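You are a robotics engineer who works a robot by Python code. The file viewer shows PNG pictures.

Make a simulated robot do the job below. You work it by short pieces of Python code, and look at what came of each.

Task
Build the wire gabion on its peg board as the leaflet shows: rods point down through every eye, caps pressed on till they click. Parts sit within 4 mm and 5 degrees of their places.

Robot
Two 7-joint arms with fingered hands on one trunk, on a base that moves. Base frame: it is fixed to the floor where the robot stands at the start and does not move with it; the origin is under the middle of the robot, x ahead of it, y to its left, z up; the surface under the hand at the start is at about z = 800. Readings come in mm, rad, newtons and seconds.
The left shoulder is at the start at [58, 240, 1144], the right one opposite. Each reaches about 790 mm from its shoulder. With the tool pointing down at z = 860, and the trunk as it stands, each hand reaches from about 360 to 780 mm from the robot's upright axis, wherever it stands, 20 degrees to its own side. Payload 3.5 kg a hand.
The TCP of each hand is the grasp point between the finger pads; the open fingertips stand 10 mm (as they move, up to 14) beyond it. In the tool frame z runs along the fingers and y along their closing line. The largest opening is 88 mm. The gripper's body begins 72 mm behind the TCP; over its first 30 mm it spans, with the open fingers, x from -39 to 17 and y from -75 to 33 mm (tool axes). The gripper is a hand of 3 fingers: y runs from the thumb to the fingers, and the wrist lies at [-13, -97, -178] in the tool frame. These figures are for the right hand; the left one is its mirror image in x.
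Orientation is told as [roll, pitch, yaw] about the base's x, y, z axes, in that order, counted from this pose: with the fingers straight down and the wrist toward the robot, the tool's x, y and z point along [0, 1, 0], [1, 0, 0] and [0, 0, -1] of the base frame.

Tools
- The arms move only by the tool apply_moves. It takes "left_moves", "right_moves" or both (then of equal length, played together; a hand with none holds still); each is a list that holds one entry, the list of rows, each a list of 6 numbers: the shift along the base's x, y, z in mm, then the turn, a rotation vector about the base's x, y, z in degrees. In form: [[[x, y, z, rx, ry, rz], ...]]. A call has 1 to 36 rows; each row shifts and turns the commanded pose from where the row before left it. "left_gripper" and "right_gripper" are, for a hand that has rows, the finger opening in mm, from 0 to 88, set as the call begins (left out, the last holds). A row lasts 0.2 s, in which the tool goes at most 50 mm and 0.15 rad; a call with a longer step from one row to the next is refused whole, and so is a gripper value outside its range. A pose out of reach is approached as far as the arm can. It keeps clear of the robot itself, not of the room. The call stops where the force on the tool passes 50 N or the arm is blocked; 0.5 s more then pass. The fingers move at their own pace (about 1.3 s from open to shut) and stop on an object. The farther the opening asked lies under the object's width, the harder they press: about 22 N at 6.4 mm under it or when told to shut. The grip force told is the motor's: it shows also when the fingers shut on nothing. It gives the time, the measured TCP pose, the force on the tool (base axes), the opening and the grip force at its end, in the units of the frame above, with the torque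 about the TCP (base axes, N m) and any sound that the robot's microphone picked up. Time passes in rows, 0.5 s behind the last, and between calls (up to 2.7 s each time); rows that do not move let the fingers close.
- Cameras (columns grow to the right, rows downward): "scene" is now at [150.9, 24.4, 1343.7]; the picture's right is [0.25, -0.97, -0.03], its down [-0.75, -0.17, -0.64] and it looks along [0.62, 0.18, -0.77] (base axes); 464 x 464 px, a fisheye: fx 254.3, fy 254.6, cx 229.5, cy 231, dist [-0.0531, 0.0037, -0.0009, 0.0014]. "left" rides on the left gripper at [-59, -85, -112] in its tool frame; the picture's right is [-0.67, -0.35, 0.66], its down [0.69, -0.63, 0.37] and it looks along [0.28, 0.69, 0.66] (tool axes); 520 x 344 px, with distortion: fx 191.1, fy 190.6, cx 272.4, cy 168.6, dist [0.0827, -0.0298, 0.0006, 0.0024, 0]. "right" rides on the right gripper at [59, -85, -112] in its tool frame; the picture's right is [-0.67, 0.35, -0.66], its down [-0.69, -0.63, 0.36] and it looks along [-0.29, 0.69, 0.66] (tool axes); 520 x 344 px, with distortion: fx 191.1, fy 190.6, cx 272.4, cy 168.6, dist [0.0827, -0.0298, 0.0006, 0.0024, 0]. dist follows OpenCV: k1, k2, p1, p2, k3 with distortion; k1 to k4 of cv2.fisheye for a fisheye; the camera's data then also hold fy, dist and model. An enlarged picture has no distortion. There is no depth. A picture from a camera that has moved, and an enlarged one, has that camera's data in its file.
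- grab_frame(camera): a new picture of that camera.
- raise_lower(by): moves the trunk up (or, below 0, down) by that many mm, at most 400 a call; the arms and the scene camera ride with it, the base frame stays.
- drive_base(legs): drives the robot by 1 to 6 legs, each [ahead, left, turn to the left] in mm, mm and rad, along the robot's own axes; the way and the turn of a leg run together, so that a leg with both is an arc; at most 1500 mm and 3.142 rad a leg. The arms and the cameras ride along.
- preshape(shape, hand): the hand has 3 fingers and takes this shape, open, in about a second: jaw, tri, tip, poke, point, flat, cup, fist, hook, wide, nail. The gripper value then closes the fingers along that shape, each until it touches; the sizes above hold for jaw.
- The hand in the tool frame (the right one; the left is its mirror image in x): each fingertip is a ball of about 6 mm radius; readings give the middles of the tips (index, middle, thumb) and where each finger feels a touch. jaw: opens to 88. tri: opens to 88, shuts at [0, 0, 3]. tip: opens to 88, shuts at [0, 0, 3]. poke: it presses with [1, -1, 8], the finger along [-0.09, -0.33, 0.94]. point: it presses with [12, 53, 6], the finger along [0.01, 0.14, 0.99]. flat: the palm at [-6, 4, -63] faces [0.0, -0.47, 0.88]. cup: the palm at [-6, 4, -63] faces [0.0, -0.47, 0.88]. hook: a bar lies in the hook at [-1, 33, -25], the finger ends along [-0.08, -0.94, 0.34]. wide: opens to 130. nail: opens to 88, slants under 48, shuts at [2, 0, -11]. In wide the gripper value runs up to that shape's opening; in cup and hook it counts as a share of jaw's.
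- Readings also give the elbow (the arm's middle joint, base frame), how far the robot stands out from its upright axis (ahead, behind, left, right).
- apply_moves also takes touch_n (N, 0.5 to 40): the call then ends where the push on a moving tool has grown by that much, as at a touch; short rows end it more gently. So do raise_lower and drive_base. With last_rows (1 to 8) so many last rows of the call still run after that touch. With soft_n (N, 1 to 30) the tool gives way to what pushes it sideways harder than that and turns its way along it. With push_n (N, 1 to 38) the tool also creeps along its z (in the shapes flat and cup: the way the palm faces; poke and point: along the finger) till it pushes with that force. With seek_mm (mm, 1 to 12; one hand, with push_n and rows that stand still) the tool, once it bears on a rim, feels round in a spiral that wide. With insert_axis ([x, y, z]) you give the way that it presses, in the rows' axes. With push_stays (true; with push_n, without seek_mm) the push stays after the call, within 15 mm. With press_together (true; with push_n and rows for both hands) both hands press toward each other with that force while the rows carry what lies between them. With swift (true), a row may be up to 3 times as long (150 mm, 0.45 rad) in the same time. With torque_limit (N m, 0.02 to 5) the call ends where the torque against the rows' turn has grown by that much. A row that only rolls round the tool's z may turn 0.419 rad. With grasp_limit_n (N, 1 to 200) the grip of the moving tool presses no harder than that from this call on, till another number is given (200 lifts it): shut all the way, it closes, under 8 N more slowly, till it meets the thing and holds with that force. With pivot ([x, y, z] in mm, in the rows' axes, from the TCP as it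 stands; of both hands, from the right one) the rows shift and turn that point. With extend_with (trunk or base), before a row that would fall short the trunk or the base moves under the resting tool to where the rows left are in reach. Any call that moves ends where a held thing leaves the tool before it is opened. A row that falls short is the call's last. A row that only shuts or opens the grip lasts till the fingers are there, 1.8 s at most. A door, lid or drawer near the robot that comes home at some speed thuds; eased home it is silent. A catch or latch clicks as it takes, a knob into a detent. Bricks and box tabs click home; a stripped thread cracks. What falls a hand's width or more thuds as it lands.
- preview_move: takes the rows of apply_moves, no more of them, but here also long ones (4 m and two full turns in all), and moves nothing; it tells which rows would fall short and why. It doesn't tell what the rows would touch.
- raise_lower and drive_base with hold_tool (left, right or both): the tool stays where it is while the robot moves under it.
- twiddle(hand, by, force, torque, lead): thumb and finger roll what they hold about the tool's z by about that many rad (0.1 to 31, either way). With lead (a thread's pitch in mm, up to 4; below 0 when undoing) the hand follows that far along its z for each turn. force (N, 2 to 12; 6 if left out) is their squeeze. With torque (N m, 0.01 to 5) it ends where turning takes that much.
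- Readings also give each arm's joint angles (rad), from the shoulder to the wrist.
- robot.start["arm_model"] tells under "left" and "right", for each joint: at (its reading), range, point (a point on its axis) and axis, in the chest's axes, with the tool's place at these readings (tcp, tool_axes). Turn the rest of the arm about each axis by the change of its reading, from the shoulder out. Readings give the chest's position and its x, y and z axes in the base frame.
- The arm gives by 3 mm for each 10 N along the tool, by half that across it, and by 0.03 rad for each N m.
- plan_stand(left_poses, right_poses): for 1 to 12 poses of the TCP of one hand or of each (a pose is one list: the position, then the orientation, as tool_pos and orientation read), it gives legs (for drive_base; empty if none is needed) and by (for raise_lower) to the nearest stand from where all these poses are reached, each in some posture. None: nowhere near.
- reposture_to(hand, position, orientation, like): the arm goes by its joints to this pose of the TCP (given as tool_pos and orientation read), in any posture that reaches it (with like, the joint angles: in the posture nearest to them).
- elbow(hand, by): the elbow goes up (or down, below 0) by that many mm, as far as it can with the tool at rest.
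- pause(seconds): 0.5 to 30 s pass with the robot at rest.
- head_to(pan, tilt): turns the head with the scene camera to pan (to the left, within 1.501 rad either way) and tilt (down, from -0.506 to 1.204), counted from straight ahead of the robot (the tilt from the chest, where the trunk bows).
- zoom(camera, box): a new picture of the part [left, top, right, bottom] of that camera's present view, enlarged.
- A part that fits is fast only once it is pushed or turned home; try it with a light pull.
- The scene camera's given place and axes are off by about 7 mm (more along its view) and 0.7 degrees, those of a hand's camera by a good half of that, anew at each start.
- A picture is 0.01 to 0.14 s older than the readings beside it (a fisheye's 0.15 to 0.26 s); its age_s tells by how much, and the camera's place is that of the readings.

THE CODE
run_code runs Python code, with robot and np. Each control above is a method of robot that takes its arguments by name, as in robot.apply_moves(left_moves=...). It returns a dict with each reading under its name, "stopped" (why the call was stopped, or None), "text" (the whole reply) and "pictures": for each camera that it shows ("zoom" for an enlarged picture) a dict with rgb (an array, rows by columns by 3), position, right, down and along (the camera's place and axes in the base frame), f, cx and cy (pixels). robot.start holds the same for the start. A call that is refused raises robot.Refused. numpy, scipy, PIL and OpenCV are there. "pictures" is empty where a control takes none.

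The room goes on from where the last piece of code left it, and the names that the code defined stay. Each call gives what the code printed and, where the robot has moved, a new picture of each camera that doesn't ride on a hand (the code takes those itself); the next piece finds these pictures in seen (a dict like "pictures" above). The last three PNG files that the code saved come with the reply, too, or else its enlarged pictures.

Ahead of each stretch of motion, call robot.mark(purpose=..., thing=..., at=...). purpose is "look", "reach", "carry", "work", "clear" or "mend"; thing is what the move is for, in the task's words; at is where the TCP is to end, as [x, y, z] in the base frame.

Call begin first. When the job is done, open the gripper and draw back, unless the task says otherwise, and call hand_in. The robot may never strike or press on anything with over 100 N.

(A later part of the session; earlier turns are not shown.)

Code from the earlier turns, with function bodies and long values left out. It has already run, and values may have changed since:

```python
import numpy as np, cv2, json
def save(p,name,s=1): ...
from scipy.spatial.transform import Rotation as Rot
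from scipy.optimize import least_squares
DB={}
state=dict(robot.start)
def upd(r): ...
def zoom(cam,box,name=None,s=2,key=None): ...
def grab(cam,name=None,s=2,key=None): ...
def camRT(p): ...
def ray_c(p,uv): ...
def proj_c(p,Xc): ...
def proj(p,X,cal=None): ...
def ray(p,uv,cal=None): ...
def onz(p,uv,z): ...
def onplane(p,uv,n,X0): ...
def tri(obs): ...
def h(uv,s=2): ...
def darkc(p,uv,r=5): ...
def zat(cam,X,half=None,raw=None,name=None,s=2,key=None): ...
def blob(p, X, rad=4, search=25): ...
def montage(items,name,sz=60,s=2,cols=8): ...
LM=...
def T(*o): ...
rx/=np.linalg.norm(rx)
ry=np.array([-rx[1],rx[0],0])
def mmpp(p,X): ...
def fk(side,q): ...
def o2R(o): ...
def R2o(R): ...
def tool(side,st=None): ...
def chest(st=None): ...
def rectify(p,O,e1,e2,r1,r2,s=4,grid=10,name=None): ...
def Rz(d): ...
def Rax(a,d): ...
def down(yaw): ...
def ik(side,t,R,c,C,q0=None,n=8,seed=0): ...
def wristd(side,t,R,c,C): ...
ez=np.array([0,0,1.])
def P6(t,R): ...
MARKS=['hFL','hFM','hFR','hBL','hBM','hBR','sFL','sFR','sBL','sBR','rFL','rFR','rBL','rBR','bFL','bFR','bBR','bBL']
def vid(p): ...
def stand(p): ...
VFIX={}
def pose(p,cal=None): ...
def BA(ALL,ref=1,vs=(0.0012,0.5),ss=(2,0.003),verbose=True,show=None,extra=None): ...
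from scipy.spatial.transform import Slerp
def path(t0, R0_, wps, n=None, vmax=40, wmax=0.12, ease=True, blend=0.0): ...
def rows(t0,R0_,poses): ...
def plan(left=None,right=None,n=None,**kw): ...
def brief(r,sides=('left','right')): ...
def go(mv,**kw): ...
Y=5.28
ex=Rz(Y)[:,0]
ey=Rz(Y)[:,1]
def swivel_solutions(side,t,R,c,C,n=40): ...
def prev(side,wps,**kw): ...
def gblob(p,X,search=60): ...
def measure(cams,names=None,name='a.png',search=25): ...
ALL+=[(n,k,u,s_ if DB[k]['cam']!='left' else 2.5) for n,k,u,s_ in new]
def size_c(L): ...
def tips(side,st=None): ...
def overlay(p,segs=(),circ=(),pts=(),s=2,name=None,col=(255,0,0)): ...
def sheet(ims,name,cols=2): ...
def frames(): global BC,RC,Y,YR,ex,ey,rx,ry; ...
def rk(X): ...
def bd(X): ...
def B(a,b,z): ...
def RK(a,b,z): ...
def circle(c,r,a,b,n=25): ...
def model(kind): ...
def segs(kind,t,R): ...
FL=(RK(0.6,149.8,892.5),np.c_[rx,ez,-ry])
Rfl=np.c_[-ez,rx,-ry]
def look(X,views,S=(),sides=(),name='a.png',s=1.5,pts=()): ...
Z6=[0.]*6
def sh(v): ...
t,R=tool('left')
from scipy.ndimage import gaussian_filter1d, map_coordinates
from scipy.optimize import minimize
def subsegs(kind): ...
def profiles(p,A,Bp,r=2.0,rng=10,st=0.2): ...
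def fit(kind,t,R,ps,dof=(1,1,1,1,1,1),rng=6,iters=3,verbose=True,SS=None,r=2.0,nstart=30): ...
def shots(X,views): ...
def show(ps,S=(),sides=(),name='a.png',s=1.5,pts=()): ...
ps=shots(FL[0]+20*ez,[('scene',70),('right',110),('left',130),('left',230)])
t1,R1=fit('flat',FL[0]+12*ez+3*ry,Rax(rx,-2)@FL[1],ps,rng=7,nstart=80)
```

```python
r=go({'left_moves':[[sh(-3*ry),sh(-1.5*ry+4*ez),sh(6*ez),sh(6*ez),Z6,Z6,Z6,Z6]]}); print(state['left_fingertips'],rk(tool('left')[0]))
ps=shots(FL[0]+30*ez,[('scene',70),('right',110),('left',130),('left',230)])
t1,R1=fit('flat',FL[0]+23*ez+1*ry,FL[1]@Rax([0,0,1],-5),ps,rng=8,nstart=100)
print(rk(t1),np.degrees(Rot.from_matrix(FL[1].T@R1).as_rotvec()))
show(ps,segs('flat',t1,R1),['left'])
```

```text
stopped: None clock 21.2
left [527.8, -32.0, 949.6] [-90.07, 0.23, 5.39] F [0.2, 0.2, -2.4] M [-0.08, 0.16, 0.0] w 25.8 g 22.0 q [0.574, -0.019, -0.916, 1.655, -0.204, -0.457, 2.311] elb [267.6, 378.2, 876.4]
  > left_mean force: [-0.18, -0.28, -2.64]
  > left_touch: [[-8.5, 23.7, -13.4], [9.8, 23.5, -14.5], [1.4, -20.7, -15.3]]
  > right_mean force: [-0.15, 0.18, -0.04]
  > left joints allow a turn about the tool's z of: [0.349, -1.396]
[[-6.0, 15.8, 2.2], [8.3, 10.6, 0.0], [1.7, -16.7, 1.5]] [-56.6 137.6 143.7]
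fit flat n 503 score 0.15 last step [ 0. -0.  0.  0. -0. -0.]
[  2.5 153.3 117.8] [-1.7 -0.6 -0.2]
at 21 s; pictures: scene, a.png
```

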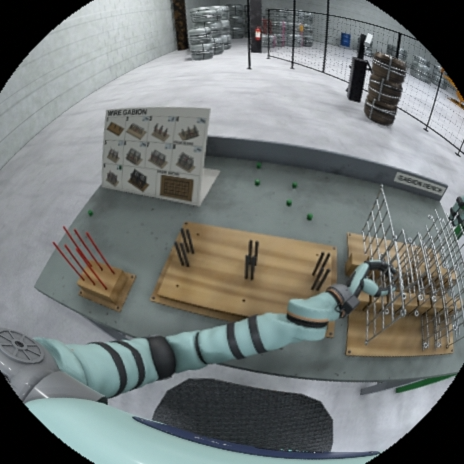

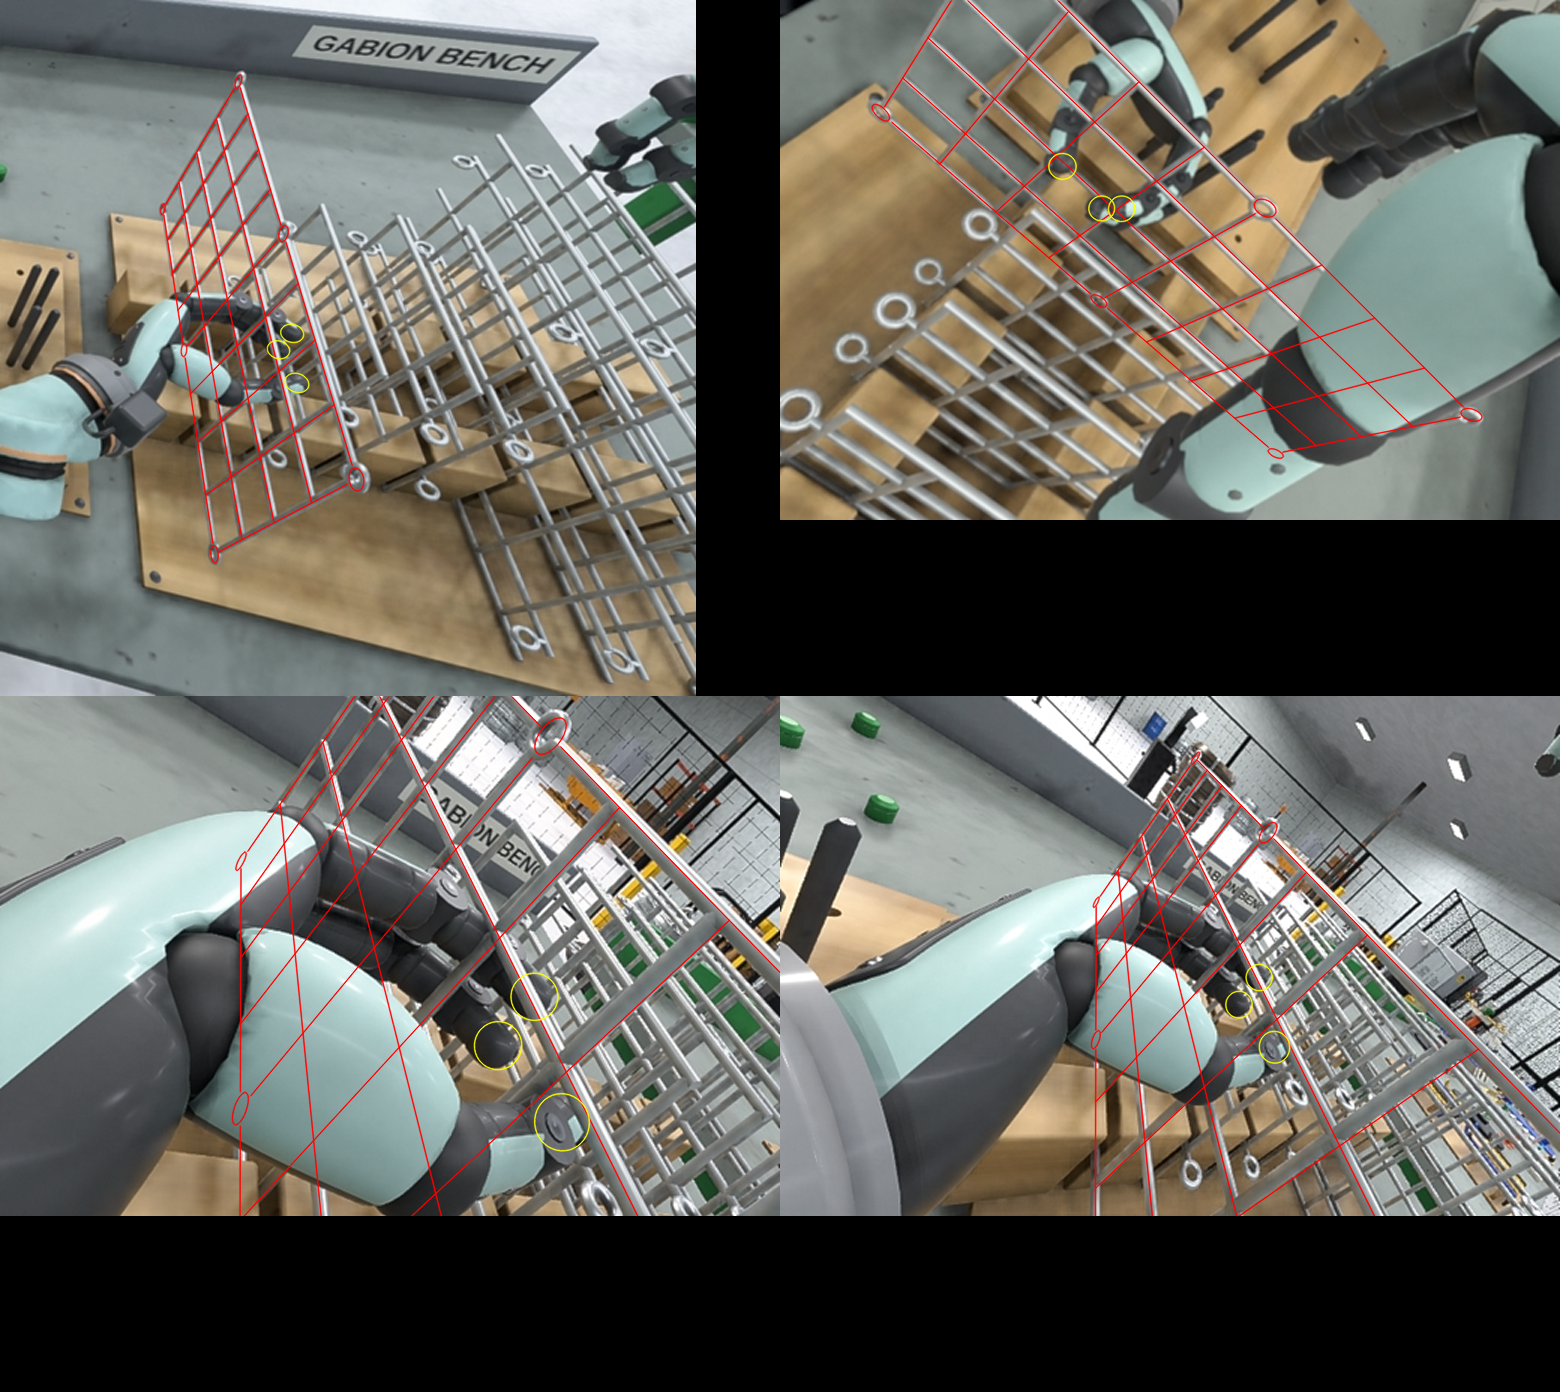

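```python
def rel(side,t1,R1): t,R=tool(side); return R.T@(t1-t),R.T@R1
def att(t,R,g): return t+R@g[0],R@g[1]
def tool_for(tp,Rp,g): R=Rp@g[1].T; return tp-R@g[0],R
gF=rel('left',t1,R1); print(gF[0],np.degrees(Rot.from_matrix((Rfl.T@FL[1]).T@gF[1]).as_rotvec()))
RFLAT=np.c_[-ey,-ex,-ez]; print(np.linalg.det(RFLAT), np.degrees(Rot.from_matrix(RFLAT.T@down(Y-90)@gF[1]).as_rotvec()))
def boxd(P,lo,hi): return np.linalg.norm(np.maximum(np.maximum(np.array(lo)-P,P-np.array(hi)),0),axis=1)
def rkv(P): d=P-RC; return np.c_[d@rx,d@ry,P[:,2]]
def bdv(P): d=P-BC; return np.c_[d@ex,d@ey,P[:,2]]
def panelpts(kind,t,R): return np.vstack(segs(kind,t,R))
tT,RT=tool_for(B(0,0,125),RFLAT,gF); print(tT,np.degrees(R2o(RT)))
t,R=tool('left')
wps=[(t+42*ez+2*ry,R),(t+75*ez+45*ry,Rax(rx,15)@R),(np.array([520,170,1005.]),Rz(-25)@Rax(rx,70)@R),(tT+15*ez-25*ey,Rz(10)@RT),(tT,RT)]
ps_=path(t,R,wps,vmax=32,wmax=0.11,blend=0.8)
for a,b in ps_:
    P=panelpts('flat',*att(a,b,gF))
    print(a,'rack',boxd(rkv(P),[-170,-160,0],[170,105,980]).min().round(),'blocks',boxd(rkv(P),[-80,-200,0],[80,195,856]).min().round(),'pegs',boxd(bdv(P),[-25,-172,0],[25,172,915]).min().round(),'Rhand',np.linalg.norm(P-tool('right')[0],axis=1).min().round(),'minx',P[:,0].min().round())
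mv={'left_moves':[rows(t,R,ps_)]}; print(robot.preview_move(**mv)['text'])
```

```text
[ 25.7  59.3 -15.5] [-1.7 -0.8  0. ]
1.0 [-1.7 -0.8  0. ]
[517.3 329.8 927.5] [  1.7  -0.8 -84.9]
[527.7 -31.3 965. ] rack 45.0 blocks 0.0 pegs 114.0 Rhand 162.0 minx 420.0
[527.1 -24.8 990.4] rack 53.0 blocks 23.0 pegs 107.0 Rhand 153.0 minx 420.0
[ 525.8  -10.2 1006.9] rack 72.0 blocks 42.0 pegs 82.0 Rhand 153.0 minx 417.0
[ 524.4    7.1 1018.7] rack 93.0 blocks 60.0 pegs 53.0 Rhand 159.0 minx 415.0
[ 523.5   23.6 1022.9] rack 107.0 blocks 80.0 pegs 29.0 Rhand 167.0 minx 415.0
[ 523.1   39.6 1021.3] rack 115.0 blocks 98.0 pegs 13.0 Rhand 175.0 minx 416.0
[ 522.7   55.5 1019.3] rack 122.0 blocks 114.0 pegs 17.0 Rhand 182.0 minx 414.0
[ 522.3   71.5 1017.3] rack 126.0 blocks 131.0 pegs 23.0 Rhand 190.0 minx 413.0
[ 522.    87.5 1015.3] rack 128.0 blocks 148.0 pegs 30.0 Rhand 199.0 minx 412.0
[ 521.6  103.4 1013.3] rack 127.0 blocks 163.0 pegs 36.0 Rhand 207.0 minx 410.0
[ 521.2  119.4 1011.3] rack 124.0 blocks 174.0 pegs 42.0 Rhand 217.0 minx 409.0
[ 520.8  135.3 1009.3] rack 120.0 blocks 182.0 pegs 49.0 Rhand 227.0 minx 408.0
[ 520.4  151.3 1007.3] rack 117.0 blocks 185.0 pegs 57.0 Rhand 235.0 minx 406.0
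[ 520.1  166.9 1004.6] rack 113.0 blocks 183.0 pegs 65.0 Rhand 243.0 minx 405.0
[520.  181.5 999.7] rack 109.0 blocks 178.0 pegs 65.0 Rhand 243.0 minx 404.0
[519.9 195.4 993.2] rack 104.0 blocks 173.0 pegs 61.0 Rhand 233.0 minx 403.0
[519.8 209.4 986.8] rack 100.0 blocks 165.0 pegs 56.0 Rhand 226.0 minx 404.0
[519.8 223.3 980.3] rack 98.0 blocks 157.0 pegs 53.0 Rhand 220.0 minx 405.0
[519.7 237.2 973.8] rack 98.0 blocks 150.0 pegs 50.0 Rhand 218.0 minx 408.0
[519.7 251.2 967.4] rack 100.0 blocks 143.0 pegs 48.0 Rhand 219.0 minx 412.0
[519.6 265.1 960.9] rack 106.0 blocks 137.0 pegs 47.0 Rhand 225.0 minx 416.0
[519.6 279.  954.5] rack 114.0 blocks 128.0 pegs 47.0 Rhand 236.0 minx 422.0
[519.5 292.9 948. ] rack 126.0 blocks 120.0 pegs 46.0 Rhand 251.0 minx 429.0
[519.1 307.3 940.7] rack 141.0 blocks 114.0 pegs 43.0 Rhand 271.0 minx 436.0
[517.9 322.2 932.1] rack 159.0 blocks 116.0 pegs 34.0 Rhand 294.0 minx 444.0
[517.3 329.8 927.5] rack 169.0 blocks 119.0 pegs 30.0 Rhand 306.0 minx 448.0
every row is in reach
left fingertips at the last pose, as now bent (base frame): [[511.0, 314.0, 926.0], [525.0, 320.0, 928.0], [515.0, 347.0, 927.0]]
at 21 s; pictures: scene
```

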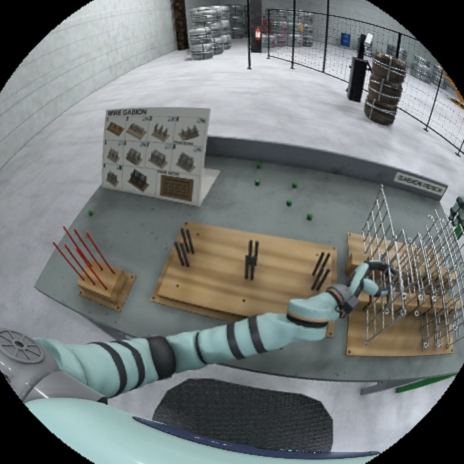

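```python
print(T(('s0rod',(491,267)),('l0rod',(347,484))),T(('s0rod',(392,258)),('l0rod',(208,615))),T(('s0rod',(742,539)),('l0rod',(876,399))),T(('s0rod',(677,624)),('l0rod',(987,633))))
wps=[(t+50*ez+2*ry,R),(t+100*ez+45*ry,Rax(rx,15)@R),(np.array([520,170,1025.]),Rz(-25)@Rax(rx,70)@R)]
mv=plan(left=wps,vmax=30,wmax=0.10,blend=0.8)
r=go(mv); print(state['left_fingertips'])
```

```text
(array([ 415.8,  585.4, 1003.2]), array([0.2, 0.2])) (array([ 412.3,  625.8, 1003.1]), array([0.2, 0.2])) (array([411.5, 581.9, 849.9]), array([0.2, 0.2])) (array([366.7, 577.1, 850.8]), array([0.1, 0.1]))
stopped: None clock 24.9
left [518.7, 170.4, 1027.2] [-20.23, -0.06, -20.0] F [-0.4, 1.2, -2.9] M [-0.03, 0.21, 0.01] w 18.5 g 22.1 q [1.367, 0.738, -0.913, 2.142, 1.517, -1.578, 1.768] elb [413.4, 549.7, 1110.7]
  > left_touch: [[-6.7, 23.9, -32.4], [11.8, 26.0, -24.2], [0.4, -19.0, -19.0]]
  > left joints allow a turn about the tool's z of: [2.269, -1.745]
[[-3.3, 8.4, -0.2], [9.0, 5.4, -1.1], [0.3, -13.2, -0.4]]
at 25 s; pictures: scene
```

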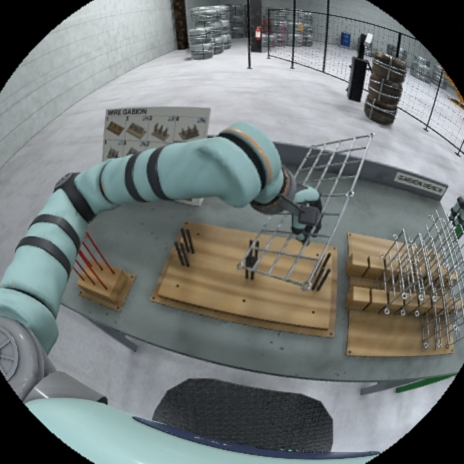

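```python
t,R=tool('left')
g0=(np.array([0,3,-24.]),Rax([1,0,0],-13)@Rax([0,1,0],-20))
Rp=R@g0[1]@gF[1]; tp=t+R@g0[0]+Rp@np.array([60,-25,0])
ps=shots(tp,[('scene',80),('right',130),('left',150),('left',259)])
best=None
for k in range(3):
    t1,R1=fit('flat',tp,Rp,ps,rng=9,nstart=100); tp,Rp=t1,R1
print(rel('left',t1,R1)[0],np.degrees(Rot.from_matrix(gF[1].T@rel('left',t1,R1)[1]).as_rotvec()))
show(ps,segs('flat',t1,R1),['left'])
```

```text
fit flat n 513 score 0.164 last step [0. 0. 0. 0. 0. 0.]
fit flat n 513 score 0.165 last step [-0.  0.  0. -0.  0.  0.]
fit flat n 513 score 0.165 last step [-0.  0.  0. -0.  0.  0.]
[ 23.   62.1 -33.3] [-16.3  17.    5.1]
at 25 s; pictures: a.png
```

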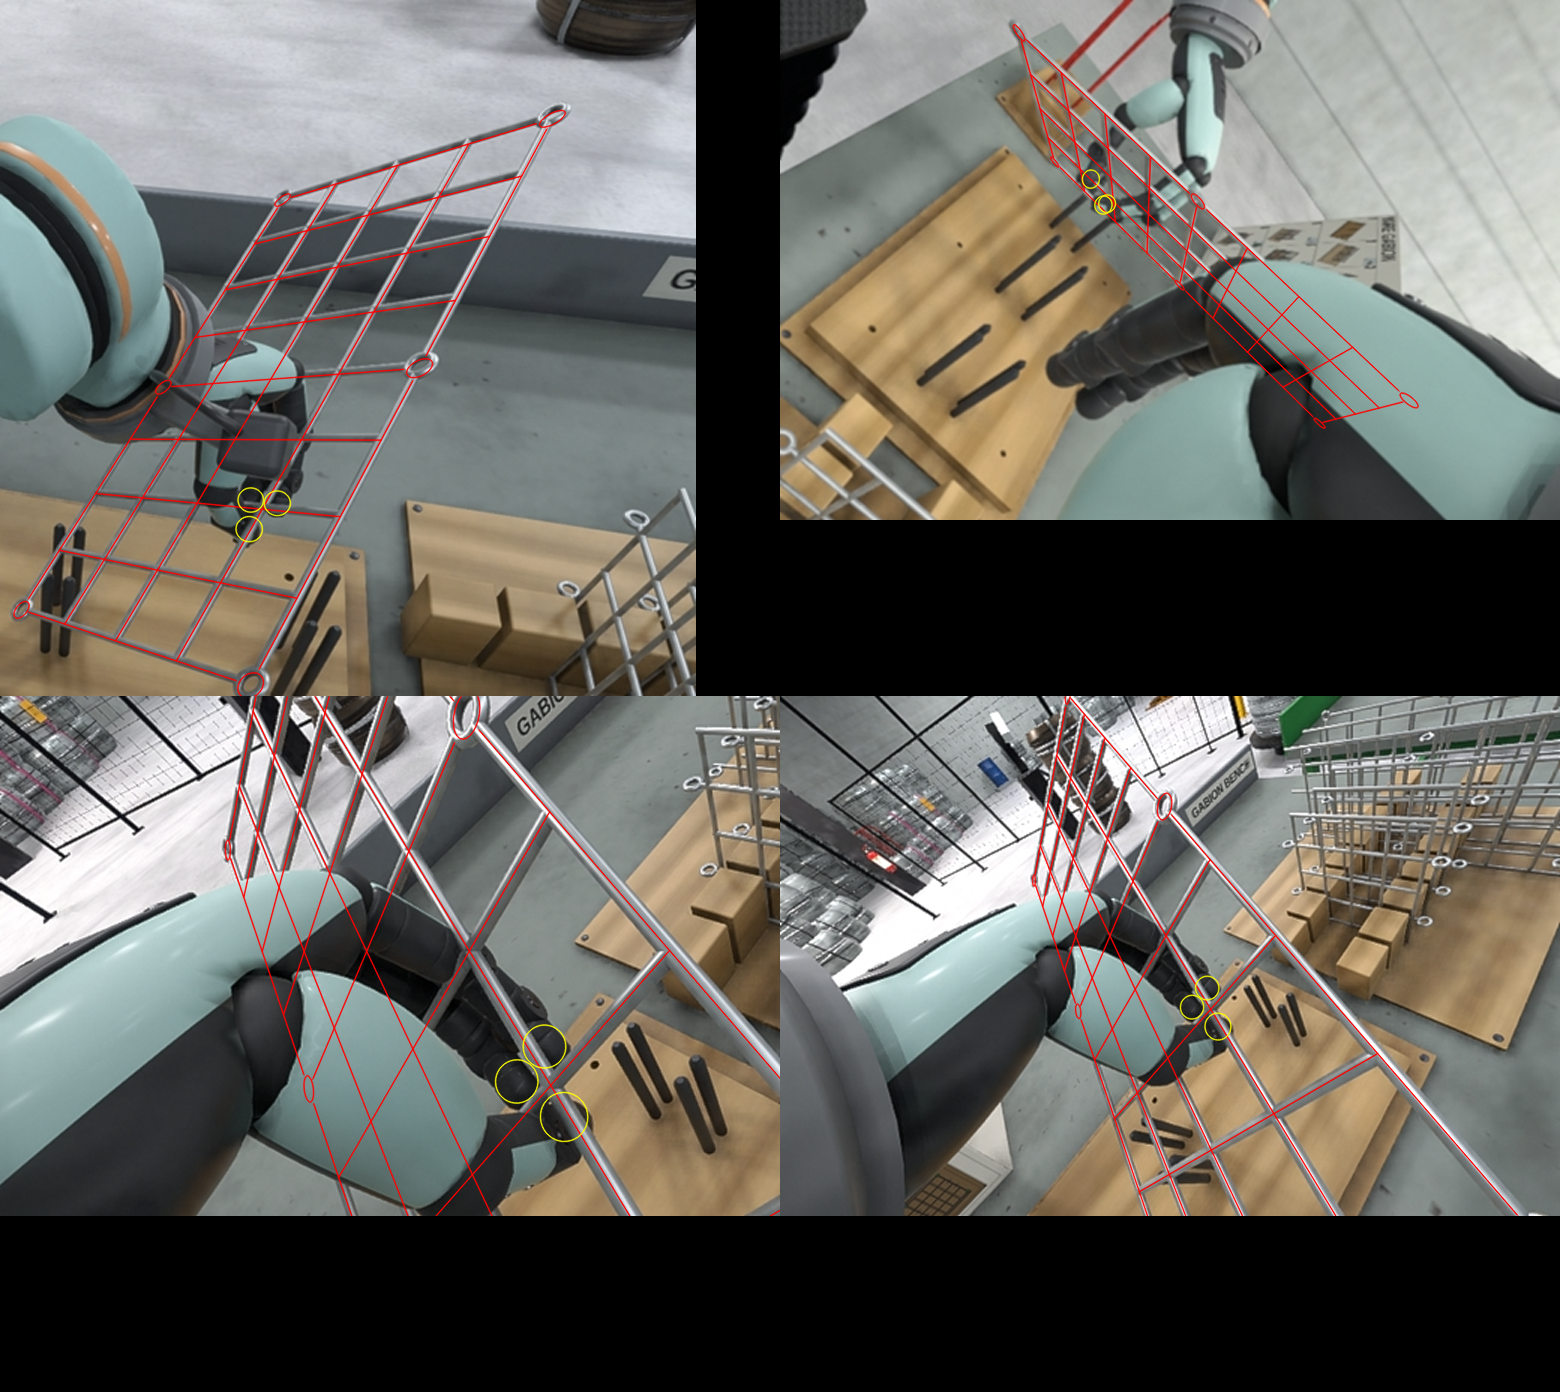

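```python
gF=rel('left',t1,R1)
tT,RT=tool_for(B(0,0,135),RFLAT,gF); print(tT,np.degrees(R2o(RT)))
t,R=tool('left')
ps_=path(t,R,[((t+tT)/2+12*ez,Slerp([0,1],Rot.from_matrix([R,RT]))(0.5).as_matrix()),(tT,RT)],vmax=28,wmax=0.10,blend=1)
for a,b in ps_:
    P=np.vstack([panelpts('flat',*att(a,b,gF)),a+b@[0,0,8]])
    print(a,'rack',boxd(rkv(P),[-170,-160,0],[170,105,980]).min().round(),'pegs',boxd(bdv(P),[-25,-172,0],[25,172,915]).min().round(),'Rhand',np.linalg.norm(P-tool('right')[0],axis=1).min().round())
mv={'left_moves':[rows(t,R,ps_)]}; pv=robot.preview_move(**mv)['text']; print(pv)
if pv.startswith('every'):
    r=go(mv); print(state['left_fingertips'])
    tp,Rp=att(*tool('left'),gF)
    ps=shots(tp,[('scene',90),('right',100),('left',150),('left',259)])
    for k in range(2): tp,Rp=fit('flat',tp,Rp,ps,rng=9,nstart=100)
    print(bd(tp),np.degrees(Rot.from_matrix(RFLAT.T@Rp).as_rotvec()))
    show(ps,segs('flat',tp,Rp),['left'])
```

```text
[521.8 339.4 933.2] [ 19.2  15.3 -77.4]
[ 518.8  176.9 1024.5] rack 205.0 pegs 53.0 Rhand 248.0
[ 519.1  189.9 1019.1] rack 197.0 pegs 47.0 Rhand 240.0
[ 519.3  202.9 1013.7] rack 187.0 pegs 41.0 Rhand 227.0
[ 519.5  215.9 1008.4] rack 178.0 pegs 39.0 Rhand 216.0
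[ 519.8  228.9 1003. ] rack 169.0 pegs 41.0 Rhand 206.0
[520.  241.9 997.6] rack 159.0 pegs 43.0 Rhand 199.0
[520.3 254.9 991.2] rack 150.0 pegs 44.0 Rhand 196.0
[520.5 267.9 983.1] rack 142.0 pegs 44.0 Rhand 198.0
[520.8 280.9 974.1] rack 136.0 pegs 44.0 Rhand 206.0
[521.  293.9 965. ] rack 134.0 pegs 42.0 Rhand 219.0
[521.2 306.9 955.9] rack 138.0 pegs 33.0 Rhand 237.0
[521.5 319.9 946.8] rack 147.0 pegs 24.0 Rhand 260.0
[521.7 332.9 937.8] rack 161.0 pegs 15.0 Rhand 286.0
[521.8 339.4 933.2] rack 169.0 pegs 11.0 Rhand 300.0
every row is in reach
left fingertips at the last pose, as now bent (base frame): [[519.0, 332.0, 929.0], [530.0, 336.0, 935.0], [519.0, 352.0, 936.0]]
stopped: None clock 28.9
left [520.9, 338.2, 931.1] [19.48, 15.53, -77.01] F [0.1, -0.2, -3.0] M [0.21, 0.08, -0.04] w 18.5 g 21.9 q [1.107, 1.04, -0.901, 2.192, 1.63, -1.534, 0.192] elb [338.0, 634.2, 1087.3]
  > left_touch: [[-8.3, 23.4, -32.5], [10.0, 26.0, -25.3], [1.1, -19.0, -19.5]]
  > left joints allow a turn about the tool's z of: [4.363, -1.571]
[[-5.1, 8.6, 1.2], [8.4, 4.6, -0.9], [1.6, -12.3, -0.3]]
fit flat n 511 score 0.221 last step [-0.  0.  0. -0.  0. -0.]
fit flat n 511 score 0.221 last step [-0.  0.  0. -0.  0. -0.]
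[ -6.6  -1.2 133.1] [-3.8 -1.7  2.5]
at 29 s; pictures: scene, a.png
```

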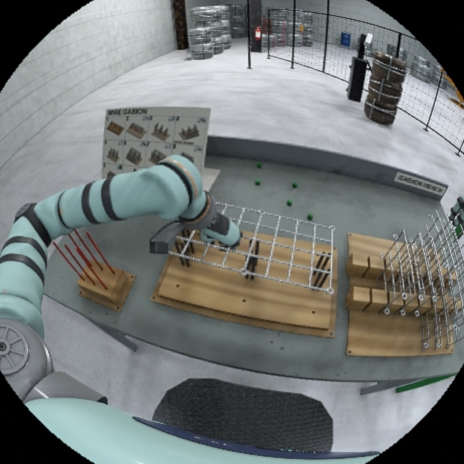

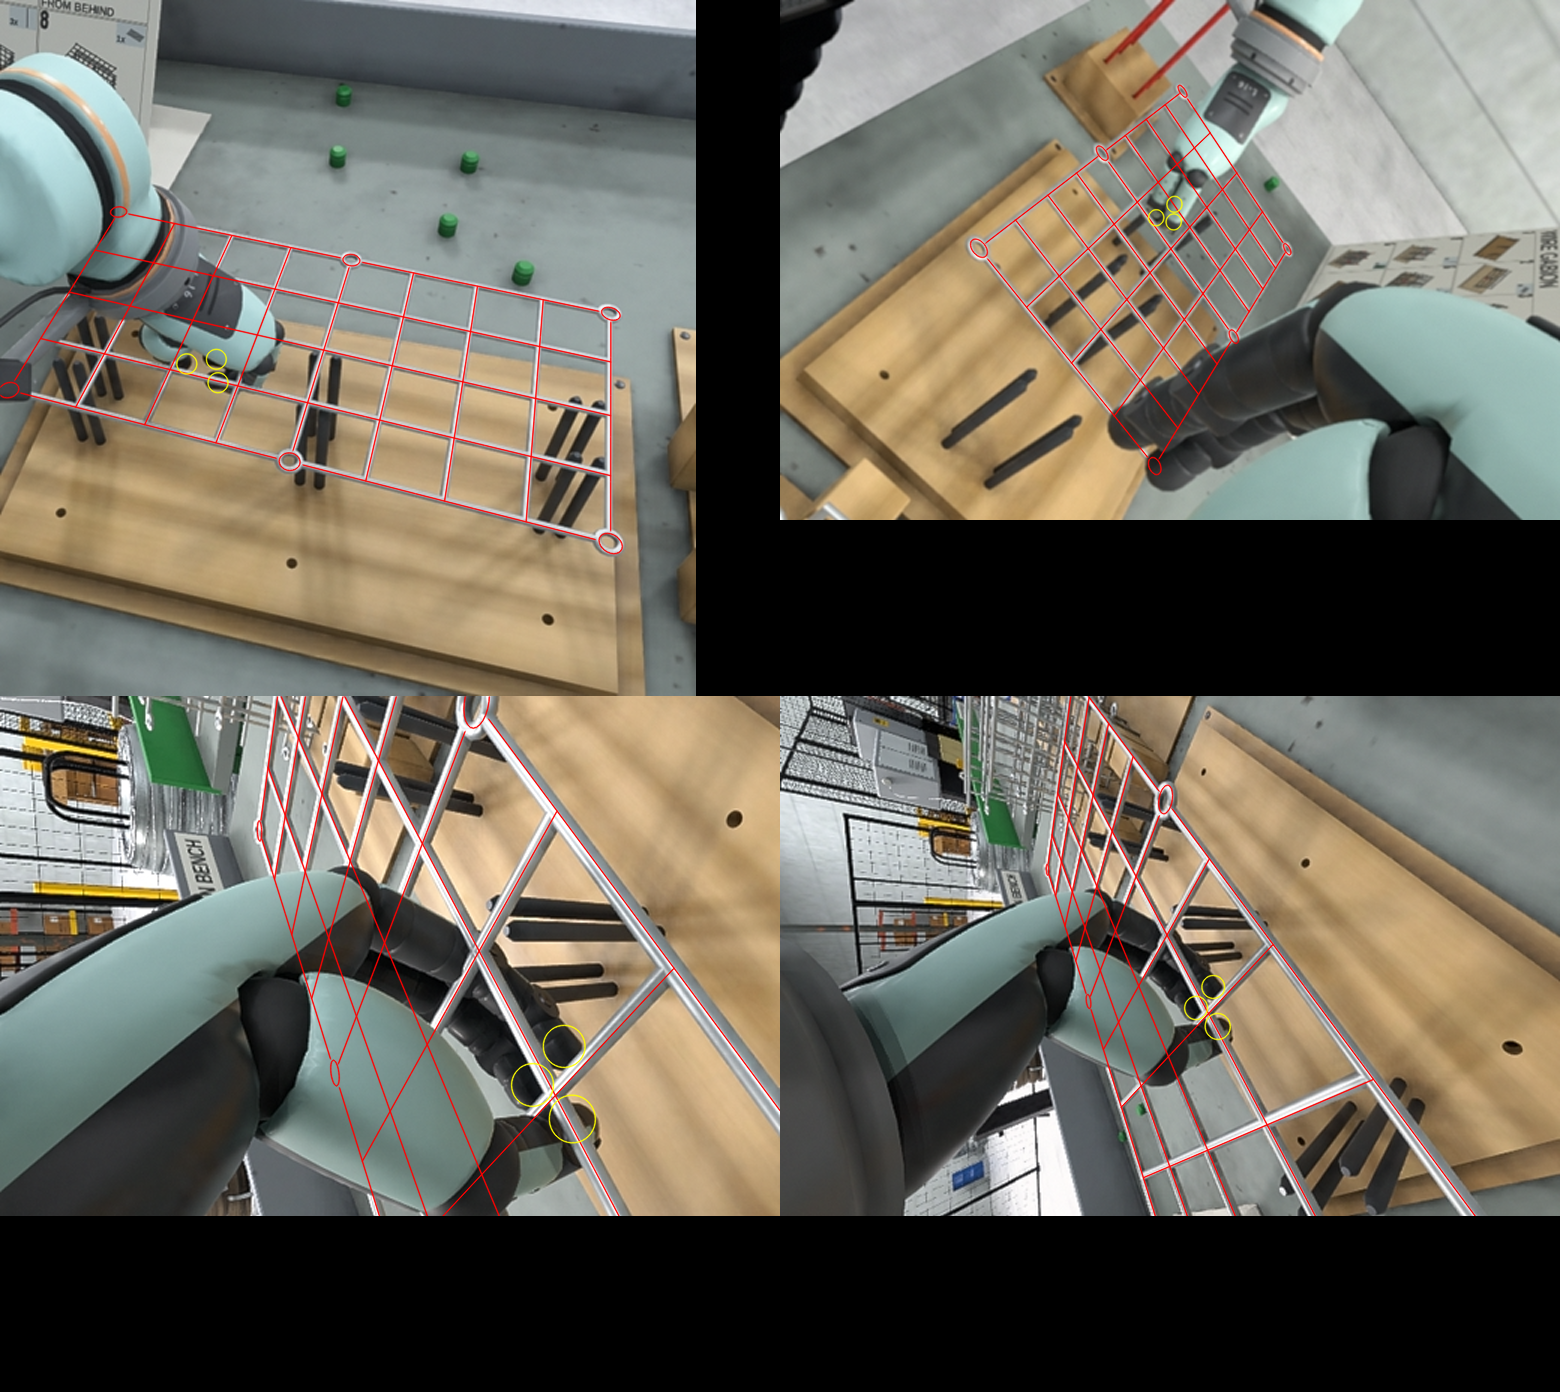

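```python
r=upd(robot.elbow(hand='left',by=110)); brief(r,['left'])
GOOD=[m for m in MARKS if m not in('rBR','bBL')]
def register(cams,names=None,gate=3.5,keep=True,name=None,verbose=True):
    out=[];items=[]
    for cam in cams:
        raw=grab(cam); VFIX.pop(vid(raw),None); R,t=pose(raw); ob=[]
        for n in names or GOOD:
            X=LM[n]; d=(X-t)@R
            if d[2]<0.5*np.linalg.norm(d): continue
            p=zat(cam,X,raw=raw)
            if p is None: continue
            k=mmpp(p,X); u=blob(p,X,3.7,gate/k)
            if u is None: del DB[p['key']]; continue
            ob.append((n,p['key'],u,0.4 if n[0]=='h' else 0.8,k))
        if not ob: continue
        v=vid(raw)
        def res(x):
            VFIX[v]=x
            return np.concatenate([(proj(DB[k],LM[n])[0]-u)*mm/(0.15 if n[0]=='h' else 0.3) for n,k,u,s,mm in ob]+[x[:3]/0.002,x[3:]/0.8])
        s=least_squares(res,np.zeros(6),x_scale=[1e-3]*3+[1]*3,loss='cauchy',f_scale=2); res(s.x)
        e=[np.linalg.norm(proj(DB[k],LM[n])[0]-u)*mm for n,k,u,s_,mm in ob]
        if verbose: print(cam,'fix',s.x[:3]*1e3,s.x[3:],{o[0]:round(float(a),1) for o,a in zip(ob,e)})
        for o,a in zip(ob,e):
            items.append((DB[o[1]],o[2],cam[0]+' '+o[0]))
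            if a<0.6: out.append(o[:4])
            else: del DB[o[1]]
    if keep: ALL.extend(out)
    if name and items: montage(items,name)
    return out
register(['scene','left','right'],name='b.png')
ps=shots(tp,[('scene',90),('right',100),('left',150),('left',259)])
tp,Rp=fit('flat',tp,Rp,ps,rng=4)
print(bd(tp),np.degrees(Rot.from_matrix(RFLAT.T@Rp).as_rotvec()))
for p in ps[:3]:
    a,b=fit('flat',tp,Rp,[p],rng=1,verbose=False,nstart=3); print(p['cam'],bd(a),np.degrees(Rot.from_matrix(RFLAT.T@b).as_rotvec()))
PEG=[np.array([B(a,b+c,0),B(a,b+c,95)]) for a in(-20,20) for b in(-160,0,160) for c in(-6.8,6.8)]
show(shots(B(0,0,80),[('scene',60),('right',70),('left',120)])+[zat('left',B(0,160,80),half=70)],PEG)
```

```text
stopped: None clock 30.1
left [521.8, 339.1, 932.4] [19.37, 15.13, -77.01] F [0.1, -0.7, -2.3] M [0.21, 0.1, -0.01] w 17.9 g 22.0 q [1.557, 1.185, -1.461, 2.203, 1.553, -1.077, 0.176] elb [346.7, 630.9, 1193.0]
  > left_touch: [[-8.2, 22.4, -32.1], [11.9, 25.4, -25.1], [0.2, -19.4, -19.3]]
scene fix [-0.2  1.5 -0.3] [ 0.9 -0.3 -0.7] {'hFL': 0.1, 'hFM': 0.1, 'hFR': 0.1, 'hBL': 4.7, 'hBR': 0.2, 'sFL': 0.2, 'sFR': 0.3, 'sBR': 0.8, 'rFL': 0.1, 'rFR': 0.2, 'rBL': 0.2, 'bFL': 0.3, 'bFR': 0.1, 'bBR': 0.2}
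left fix [1.  1.1 0.6] [-0.5  0.7 -0.4] {'hFL': 0.1, 'hFM': 0.0, 'hFR': 0.1, 'hBL': 0.0, 'sFR': 0.4}
right fix [-1. -1. -1.] [ 0.6 -1.  -0.5] {'hFL': 0.2, 'hFR': 0.1, 'hBL': 0.1, 'hBR': 0.2, 'sFL': 0.2, 'sFR': 0.4, 'sBR': 0.5, 'rFL': 0.3, 'bFR': 0.5, 'bBR': 1.1}
fit flat n 512 score 0.213 last step [ 0.  0.  0. -0.  0.  0.]
[ -3.9  -1.6 133.5] [-1.4 -0.5  1.8]
scene [ -4.3  -1.3 134.6] [-1.3 -0.5  1.8]
right [ -4.3  -2.  133.8] [-1.5 -0.5  1.9]
left [ -4.1  -2.2 133. ] [-1.5 -0.4  2. ]
at 30 s; pictures: scene, b.png, a.png
```

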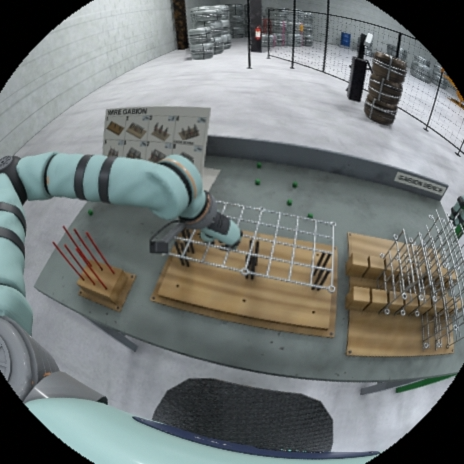

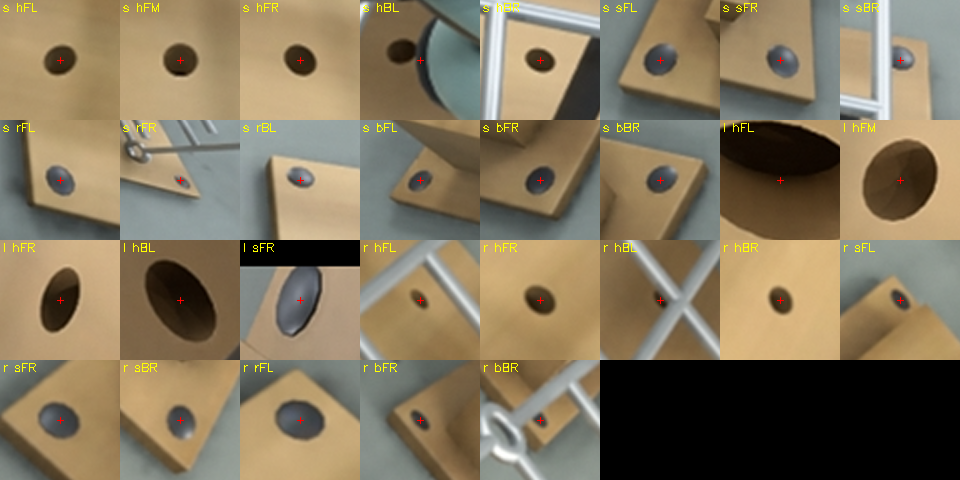

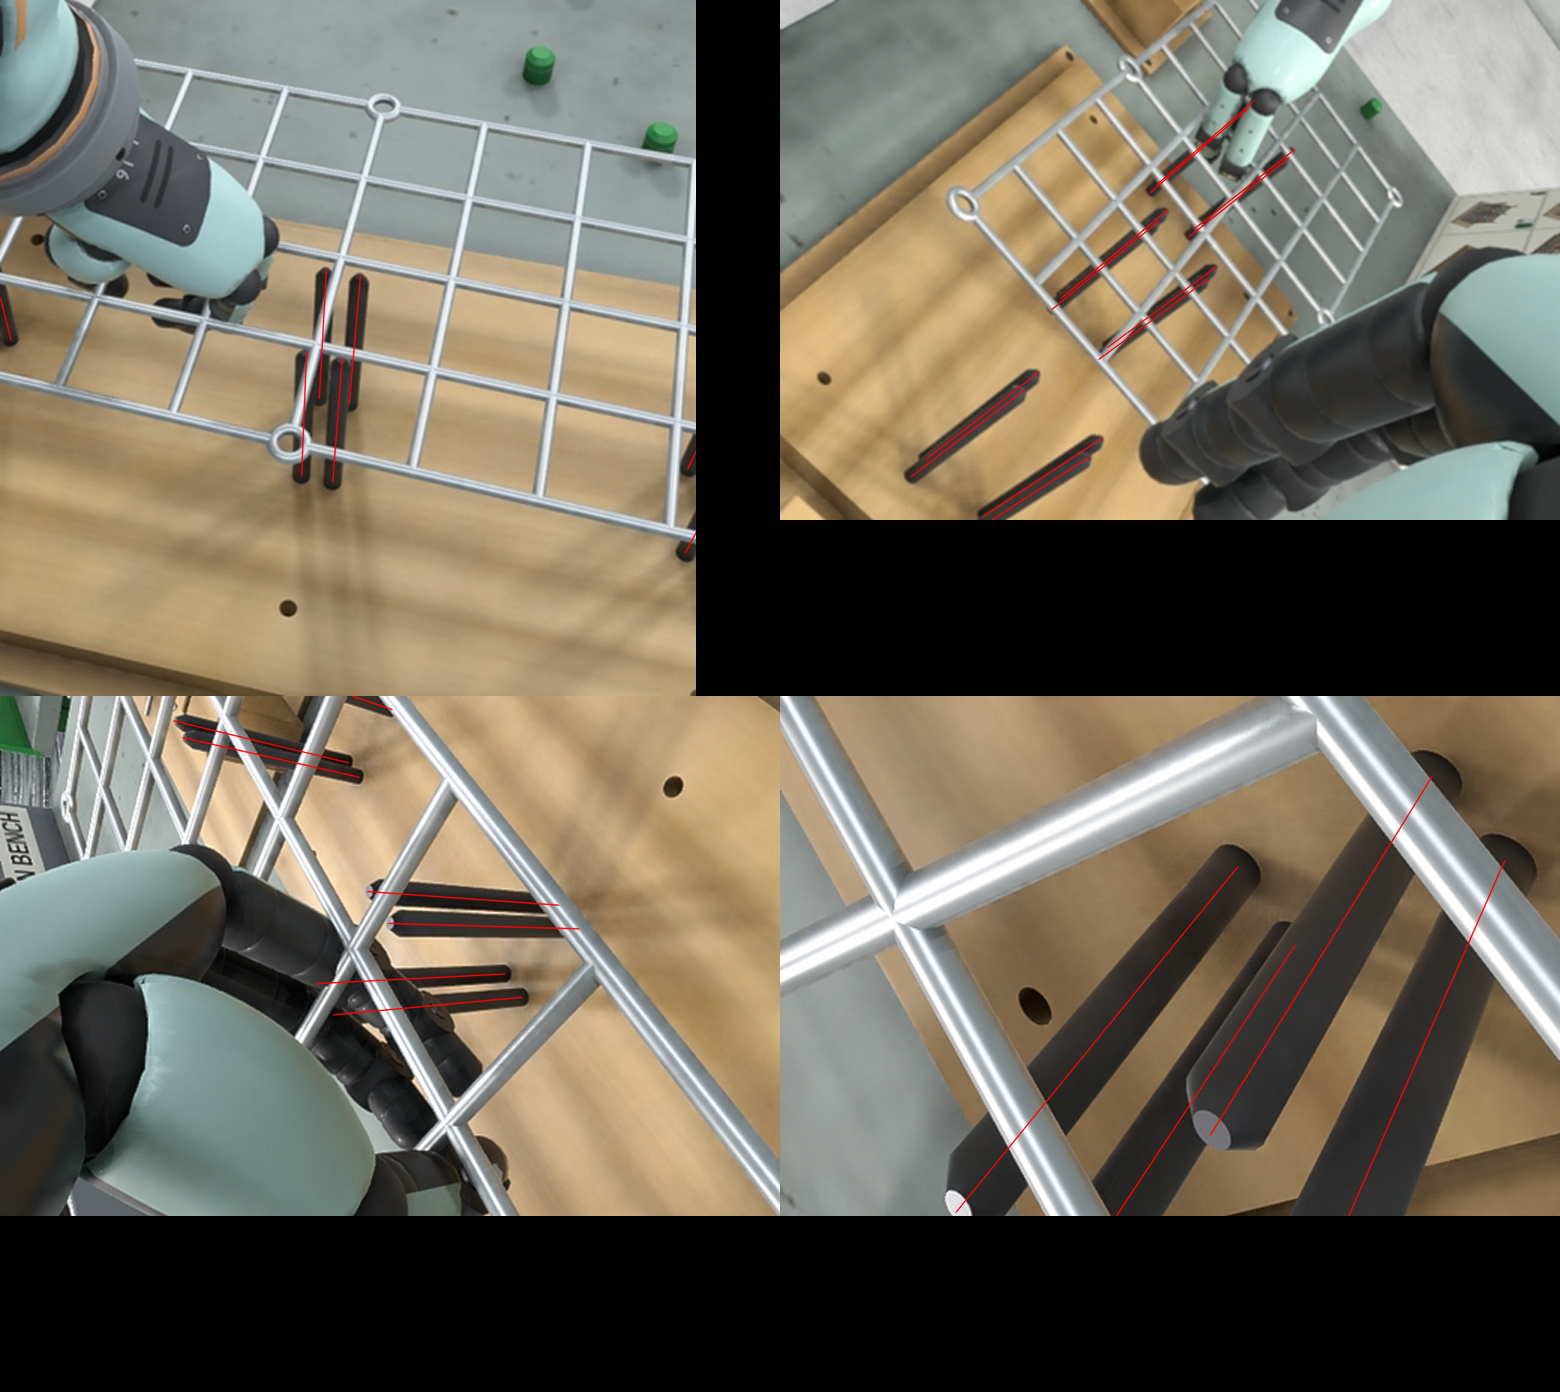

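```python
def moveobj(side,tp,Rp,td,Rd):
    t,R=tool(side); dR=Rd@Rp.T; return td+dR@(t-tp),dR@R
def rep(tp,Rp,Rn): print('pos',bd(tp),'rot',np.degrees(Rot.from_matrix(Rn.T@Rp).as_rotvec()).round(2).tolist())
RFLAT=np.c_[-ey,-ex,-ez]
r=go(plan(left=[moveobj('left',tp,Rp,B(0,0,103),RFLAT)],vmax=10))
register(['scene','left','right'],verbose=False)
ps=shots(B(0,0,100),[('scene',90),('right',100),('left',150),('left',259)])
tp,Rp=fit('flat',B(0,0,103),RFLAT,ps,rng=5); rep(tp,Rp,RFLAT)
show(ps,segs('flat',tp,Rp))
```

```text
stopped: None clock 31.4
left [524.0, 340.7, 900.4] [20.45, 14.38, -75.29] F [-0.5, 0.9, -2.7] M [0.15, 0.09, -0.02] w 17.9 g 22.0 q [1.475, 1.154, -1.473, 2.192, 1.4, -1.051, 0.241] elb [351.3, 633.6, 1172.9]
  > left_touch: [[-7.4, 22.9, -32.3], [11.8, 25.7, -24.6], [-0.1, -18.8, -19.1]]
  > left joints allow a turn about the tool's z of: [4.363, -1.571]
fit flat n 511 score 0.196 last step [ 0. -0.  0. -0.  0. -0.]
pos [ -0.8  -0.5 102.7] rot [-0.66, -0.14, 0.52]
at 31 s; pictures: scene, a.png
```

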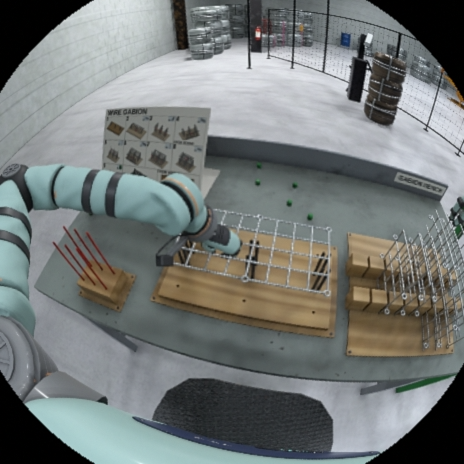

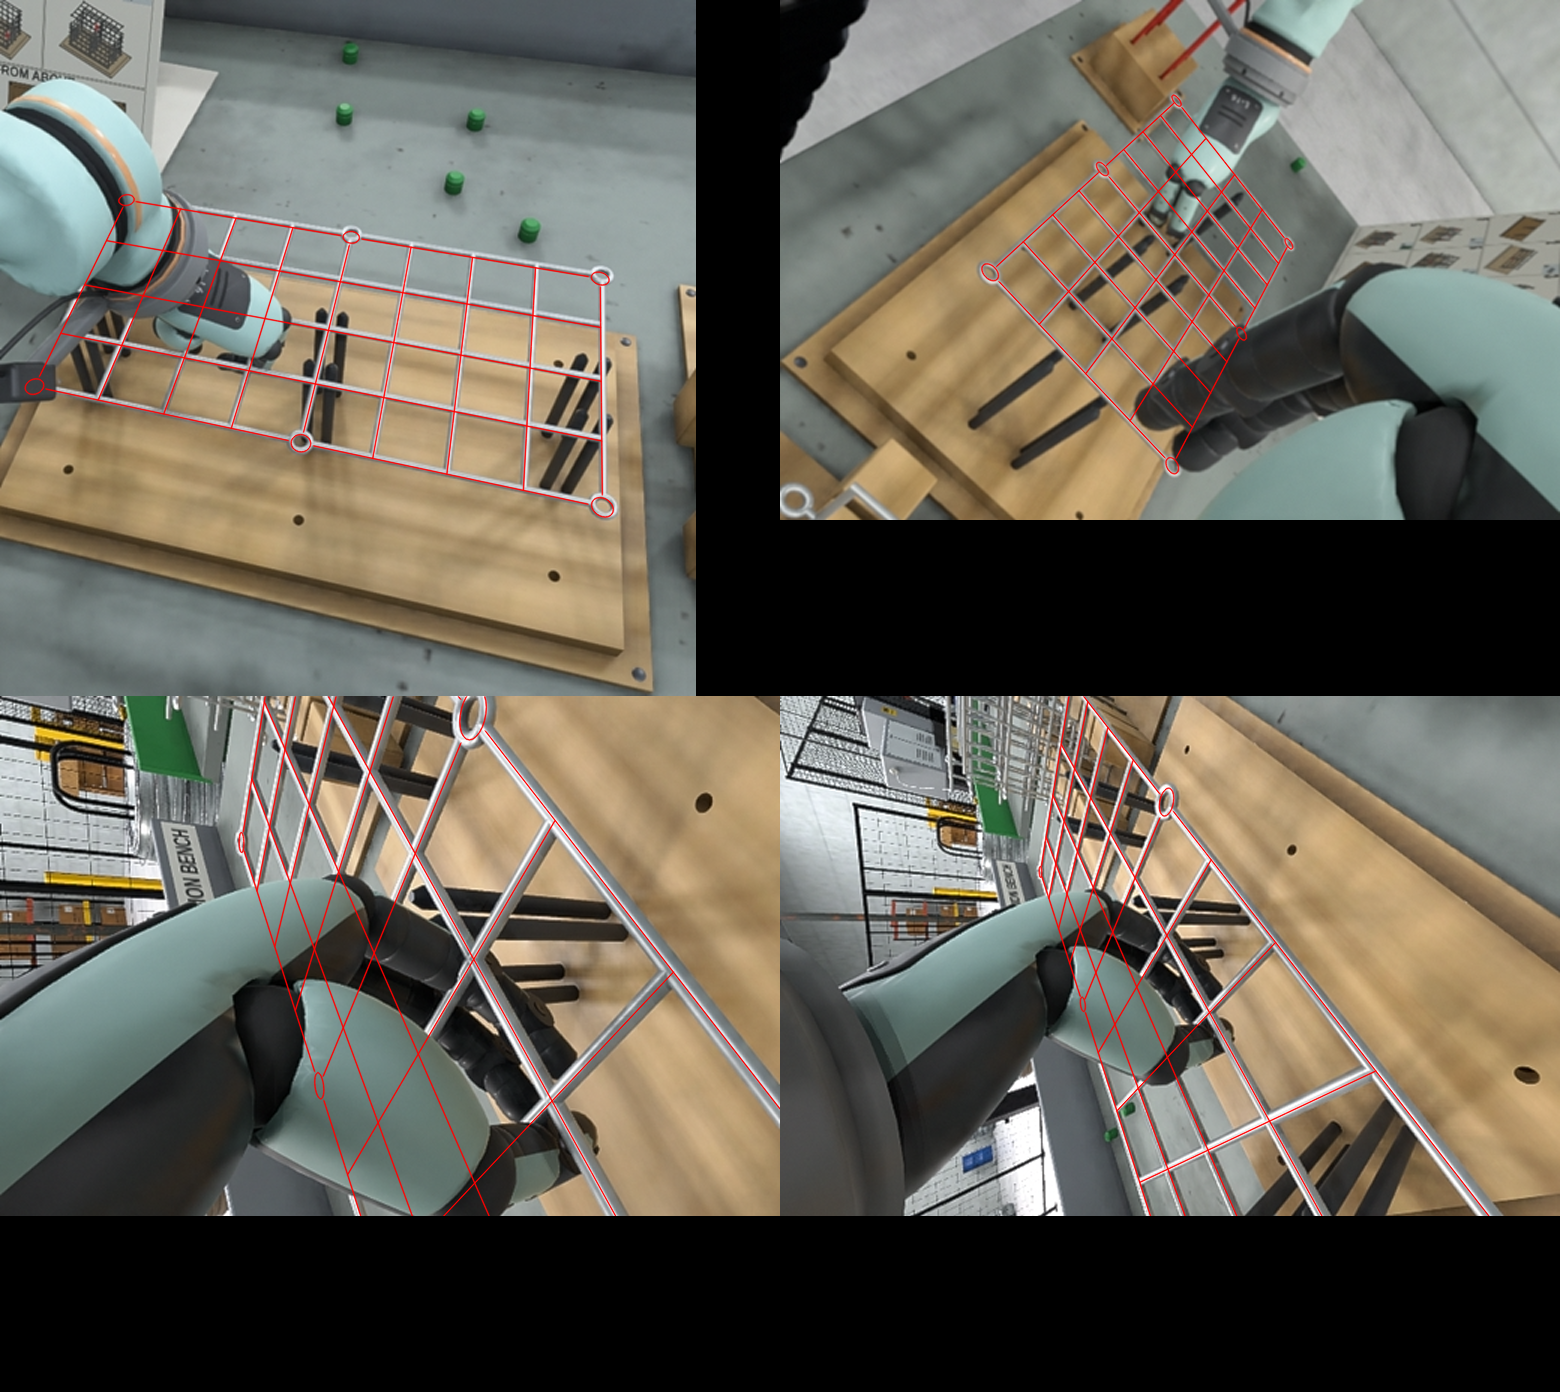

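```python
low=tips('left')[:,2].min()-6-BC[2]; print('tip height',low)
dz=low-2.0
a=moveobj('left',tp,Rp,B(0,0,bd(tp)[2]-5),RFLAT); b=moveobj('left',tp,Rp,B(0,0,bd(tp)[2]-dz),RFLAT)
r=go(plan(left=[a,b],vmax=5),touch_n=5)
print('tip height',tips('left')[:,2]-6-BC[2])
register(['scene','left','right'],verbose=False)
g=B(0,0,bd(tp)[2]-(900.4-state['left_tool_pos'][2]))
ps=shots(g,[('scene',90),('right',100),('left',150),('left',259)])
tp,Rp=fit('flat',g,RFLAT,ps,rng=5); rep(tp,Rp,RFLAT)
show(ps,segs('flat',tp,Rp))
```

```text
tip height 70.1569836126065
stopped: None clock 34.7
left [523.7, 341.0, 831.5] [21.37, 14.38, -74.54] F [-0.4, 0.1, -2.2] M [0.21, 0.06, -0.01] w 17.9 g 22.4 q [1.307, 1.072, -1.501, 2.117, 1.152, -0.993, 0.278] elb [350.9, 629.6, 1122.0]
  > left_touch: [[-7.2, 22.7, -31.8], [11.9, 26.2, -25.1], [0.4, -18.8, -18.8]]
  > left joints allow a turn about the tool's z of: [4.363, -2.793]
tip height [ 0.8 10.1  9.8]
fit flat n 511 score 0.194 last step [-0.  0. -0.  0. -0.  0.]
pos [ 0.2  0.4 34.9] rot [0.49, -0.26, 0.24]
at 35 s; pictures: scene, a.png
```

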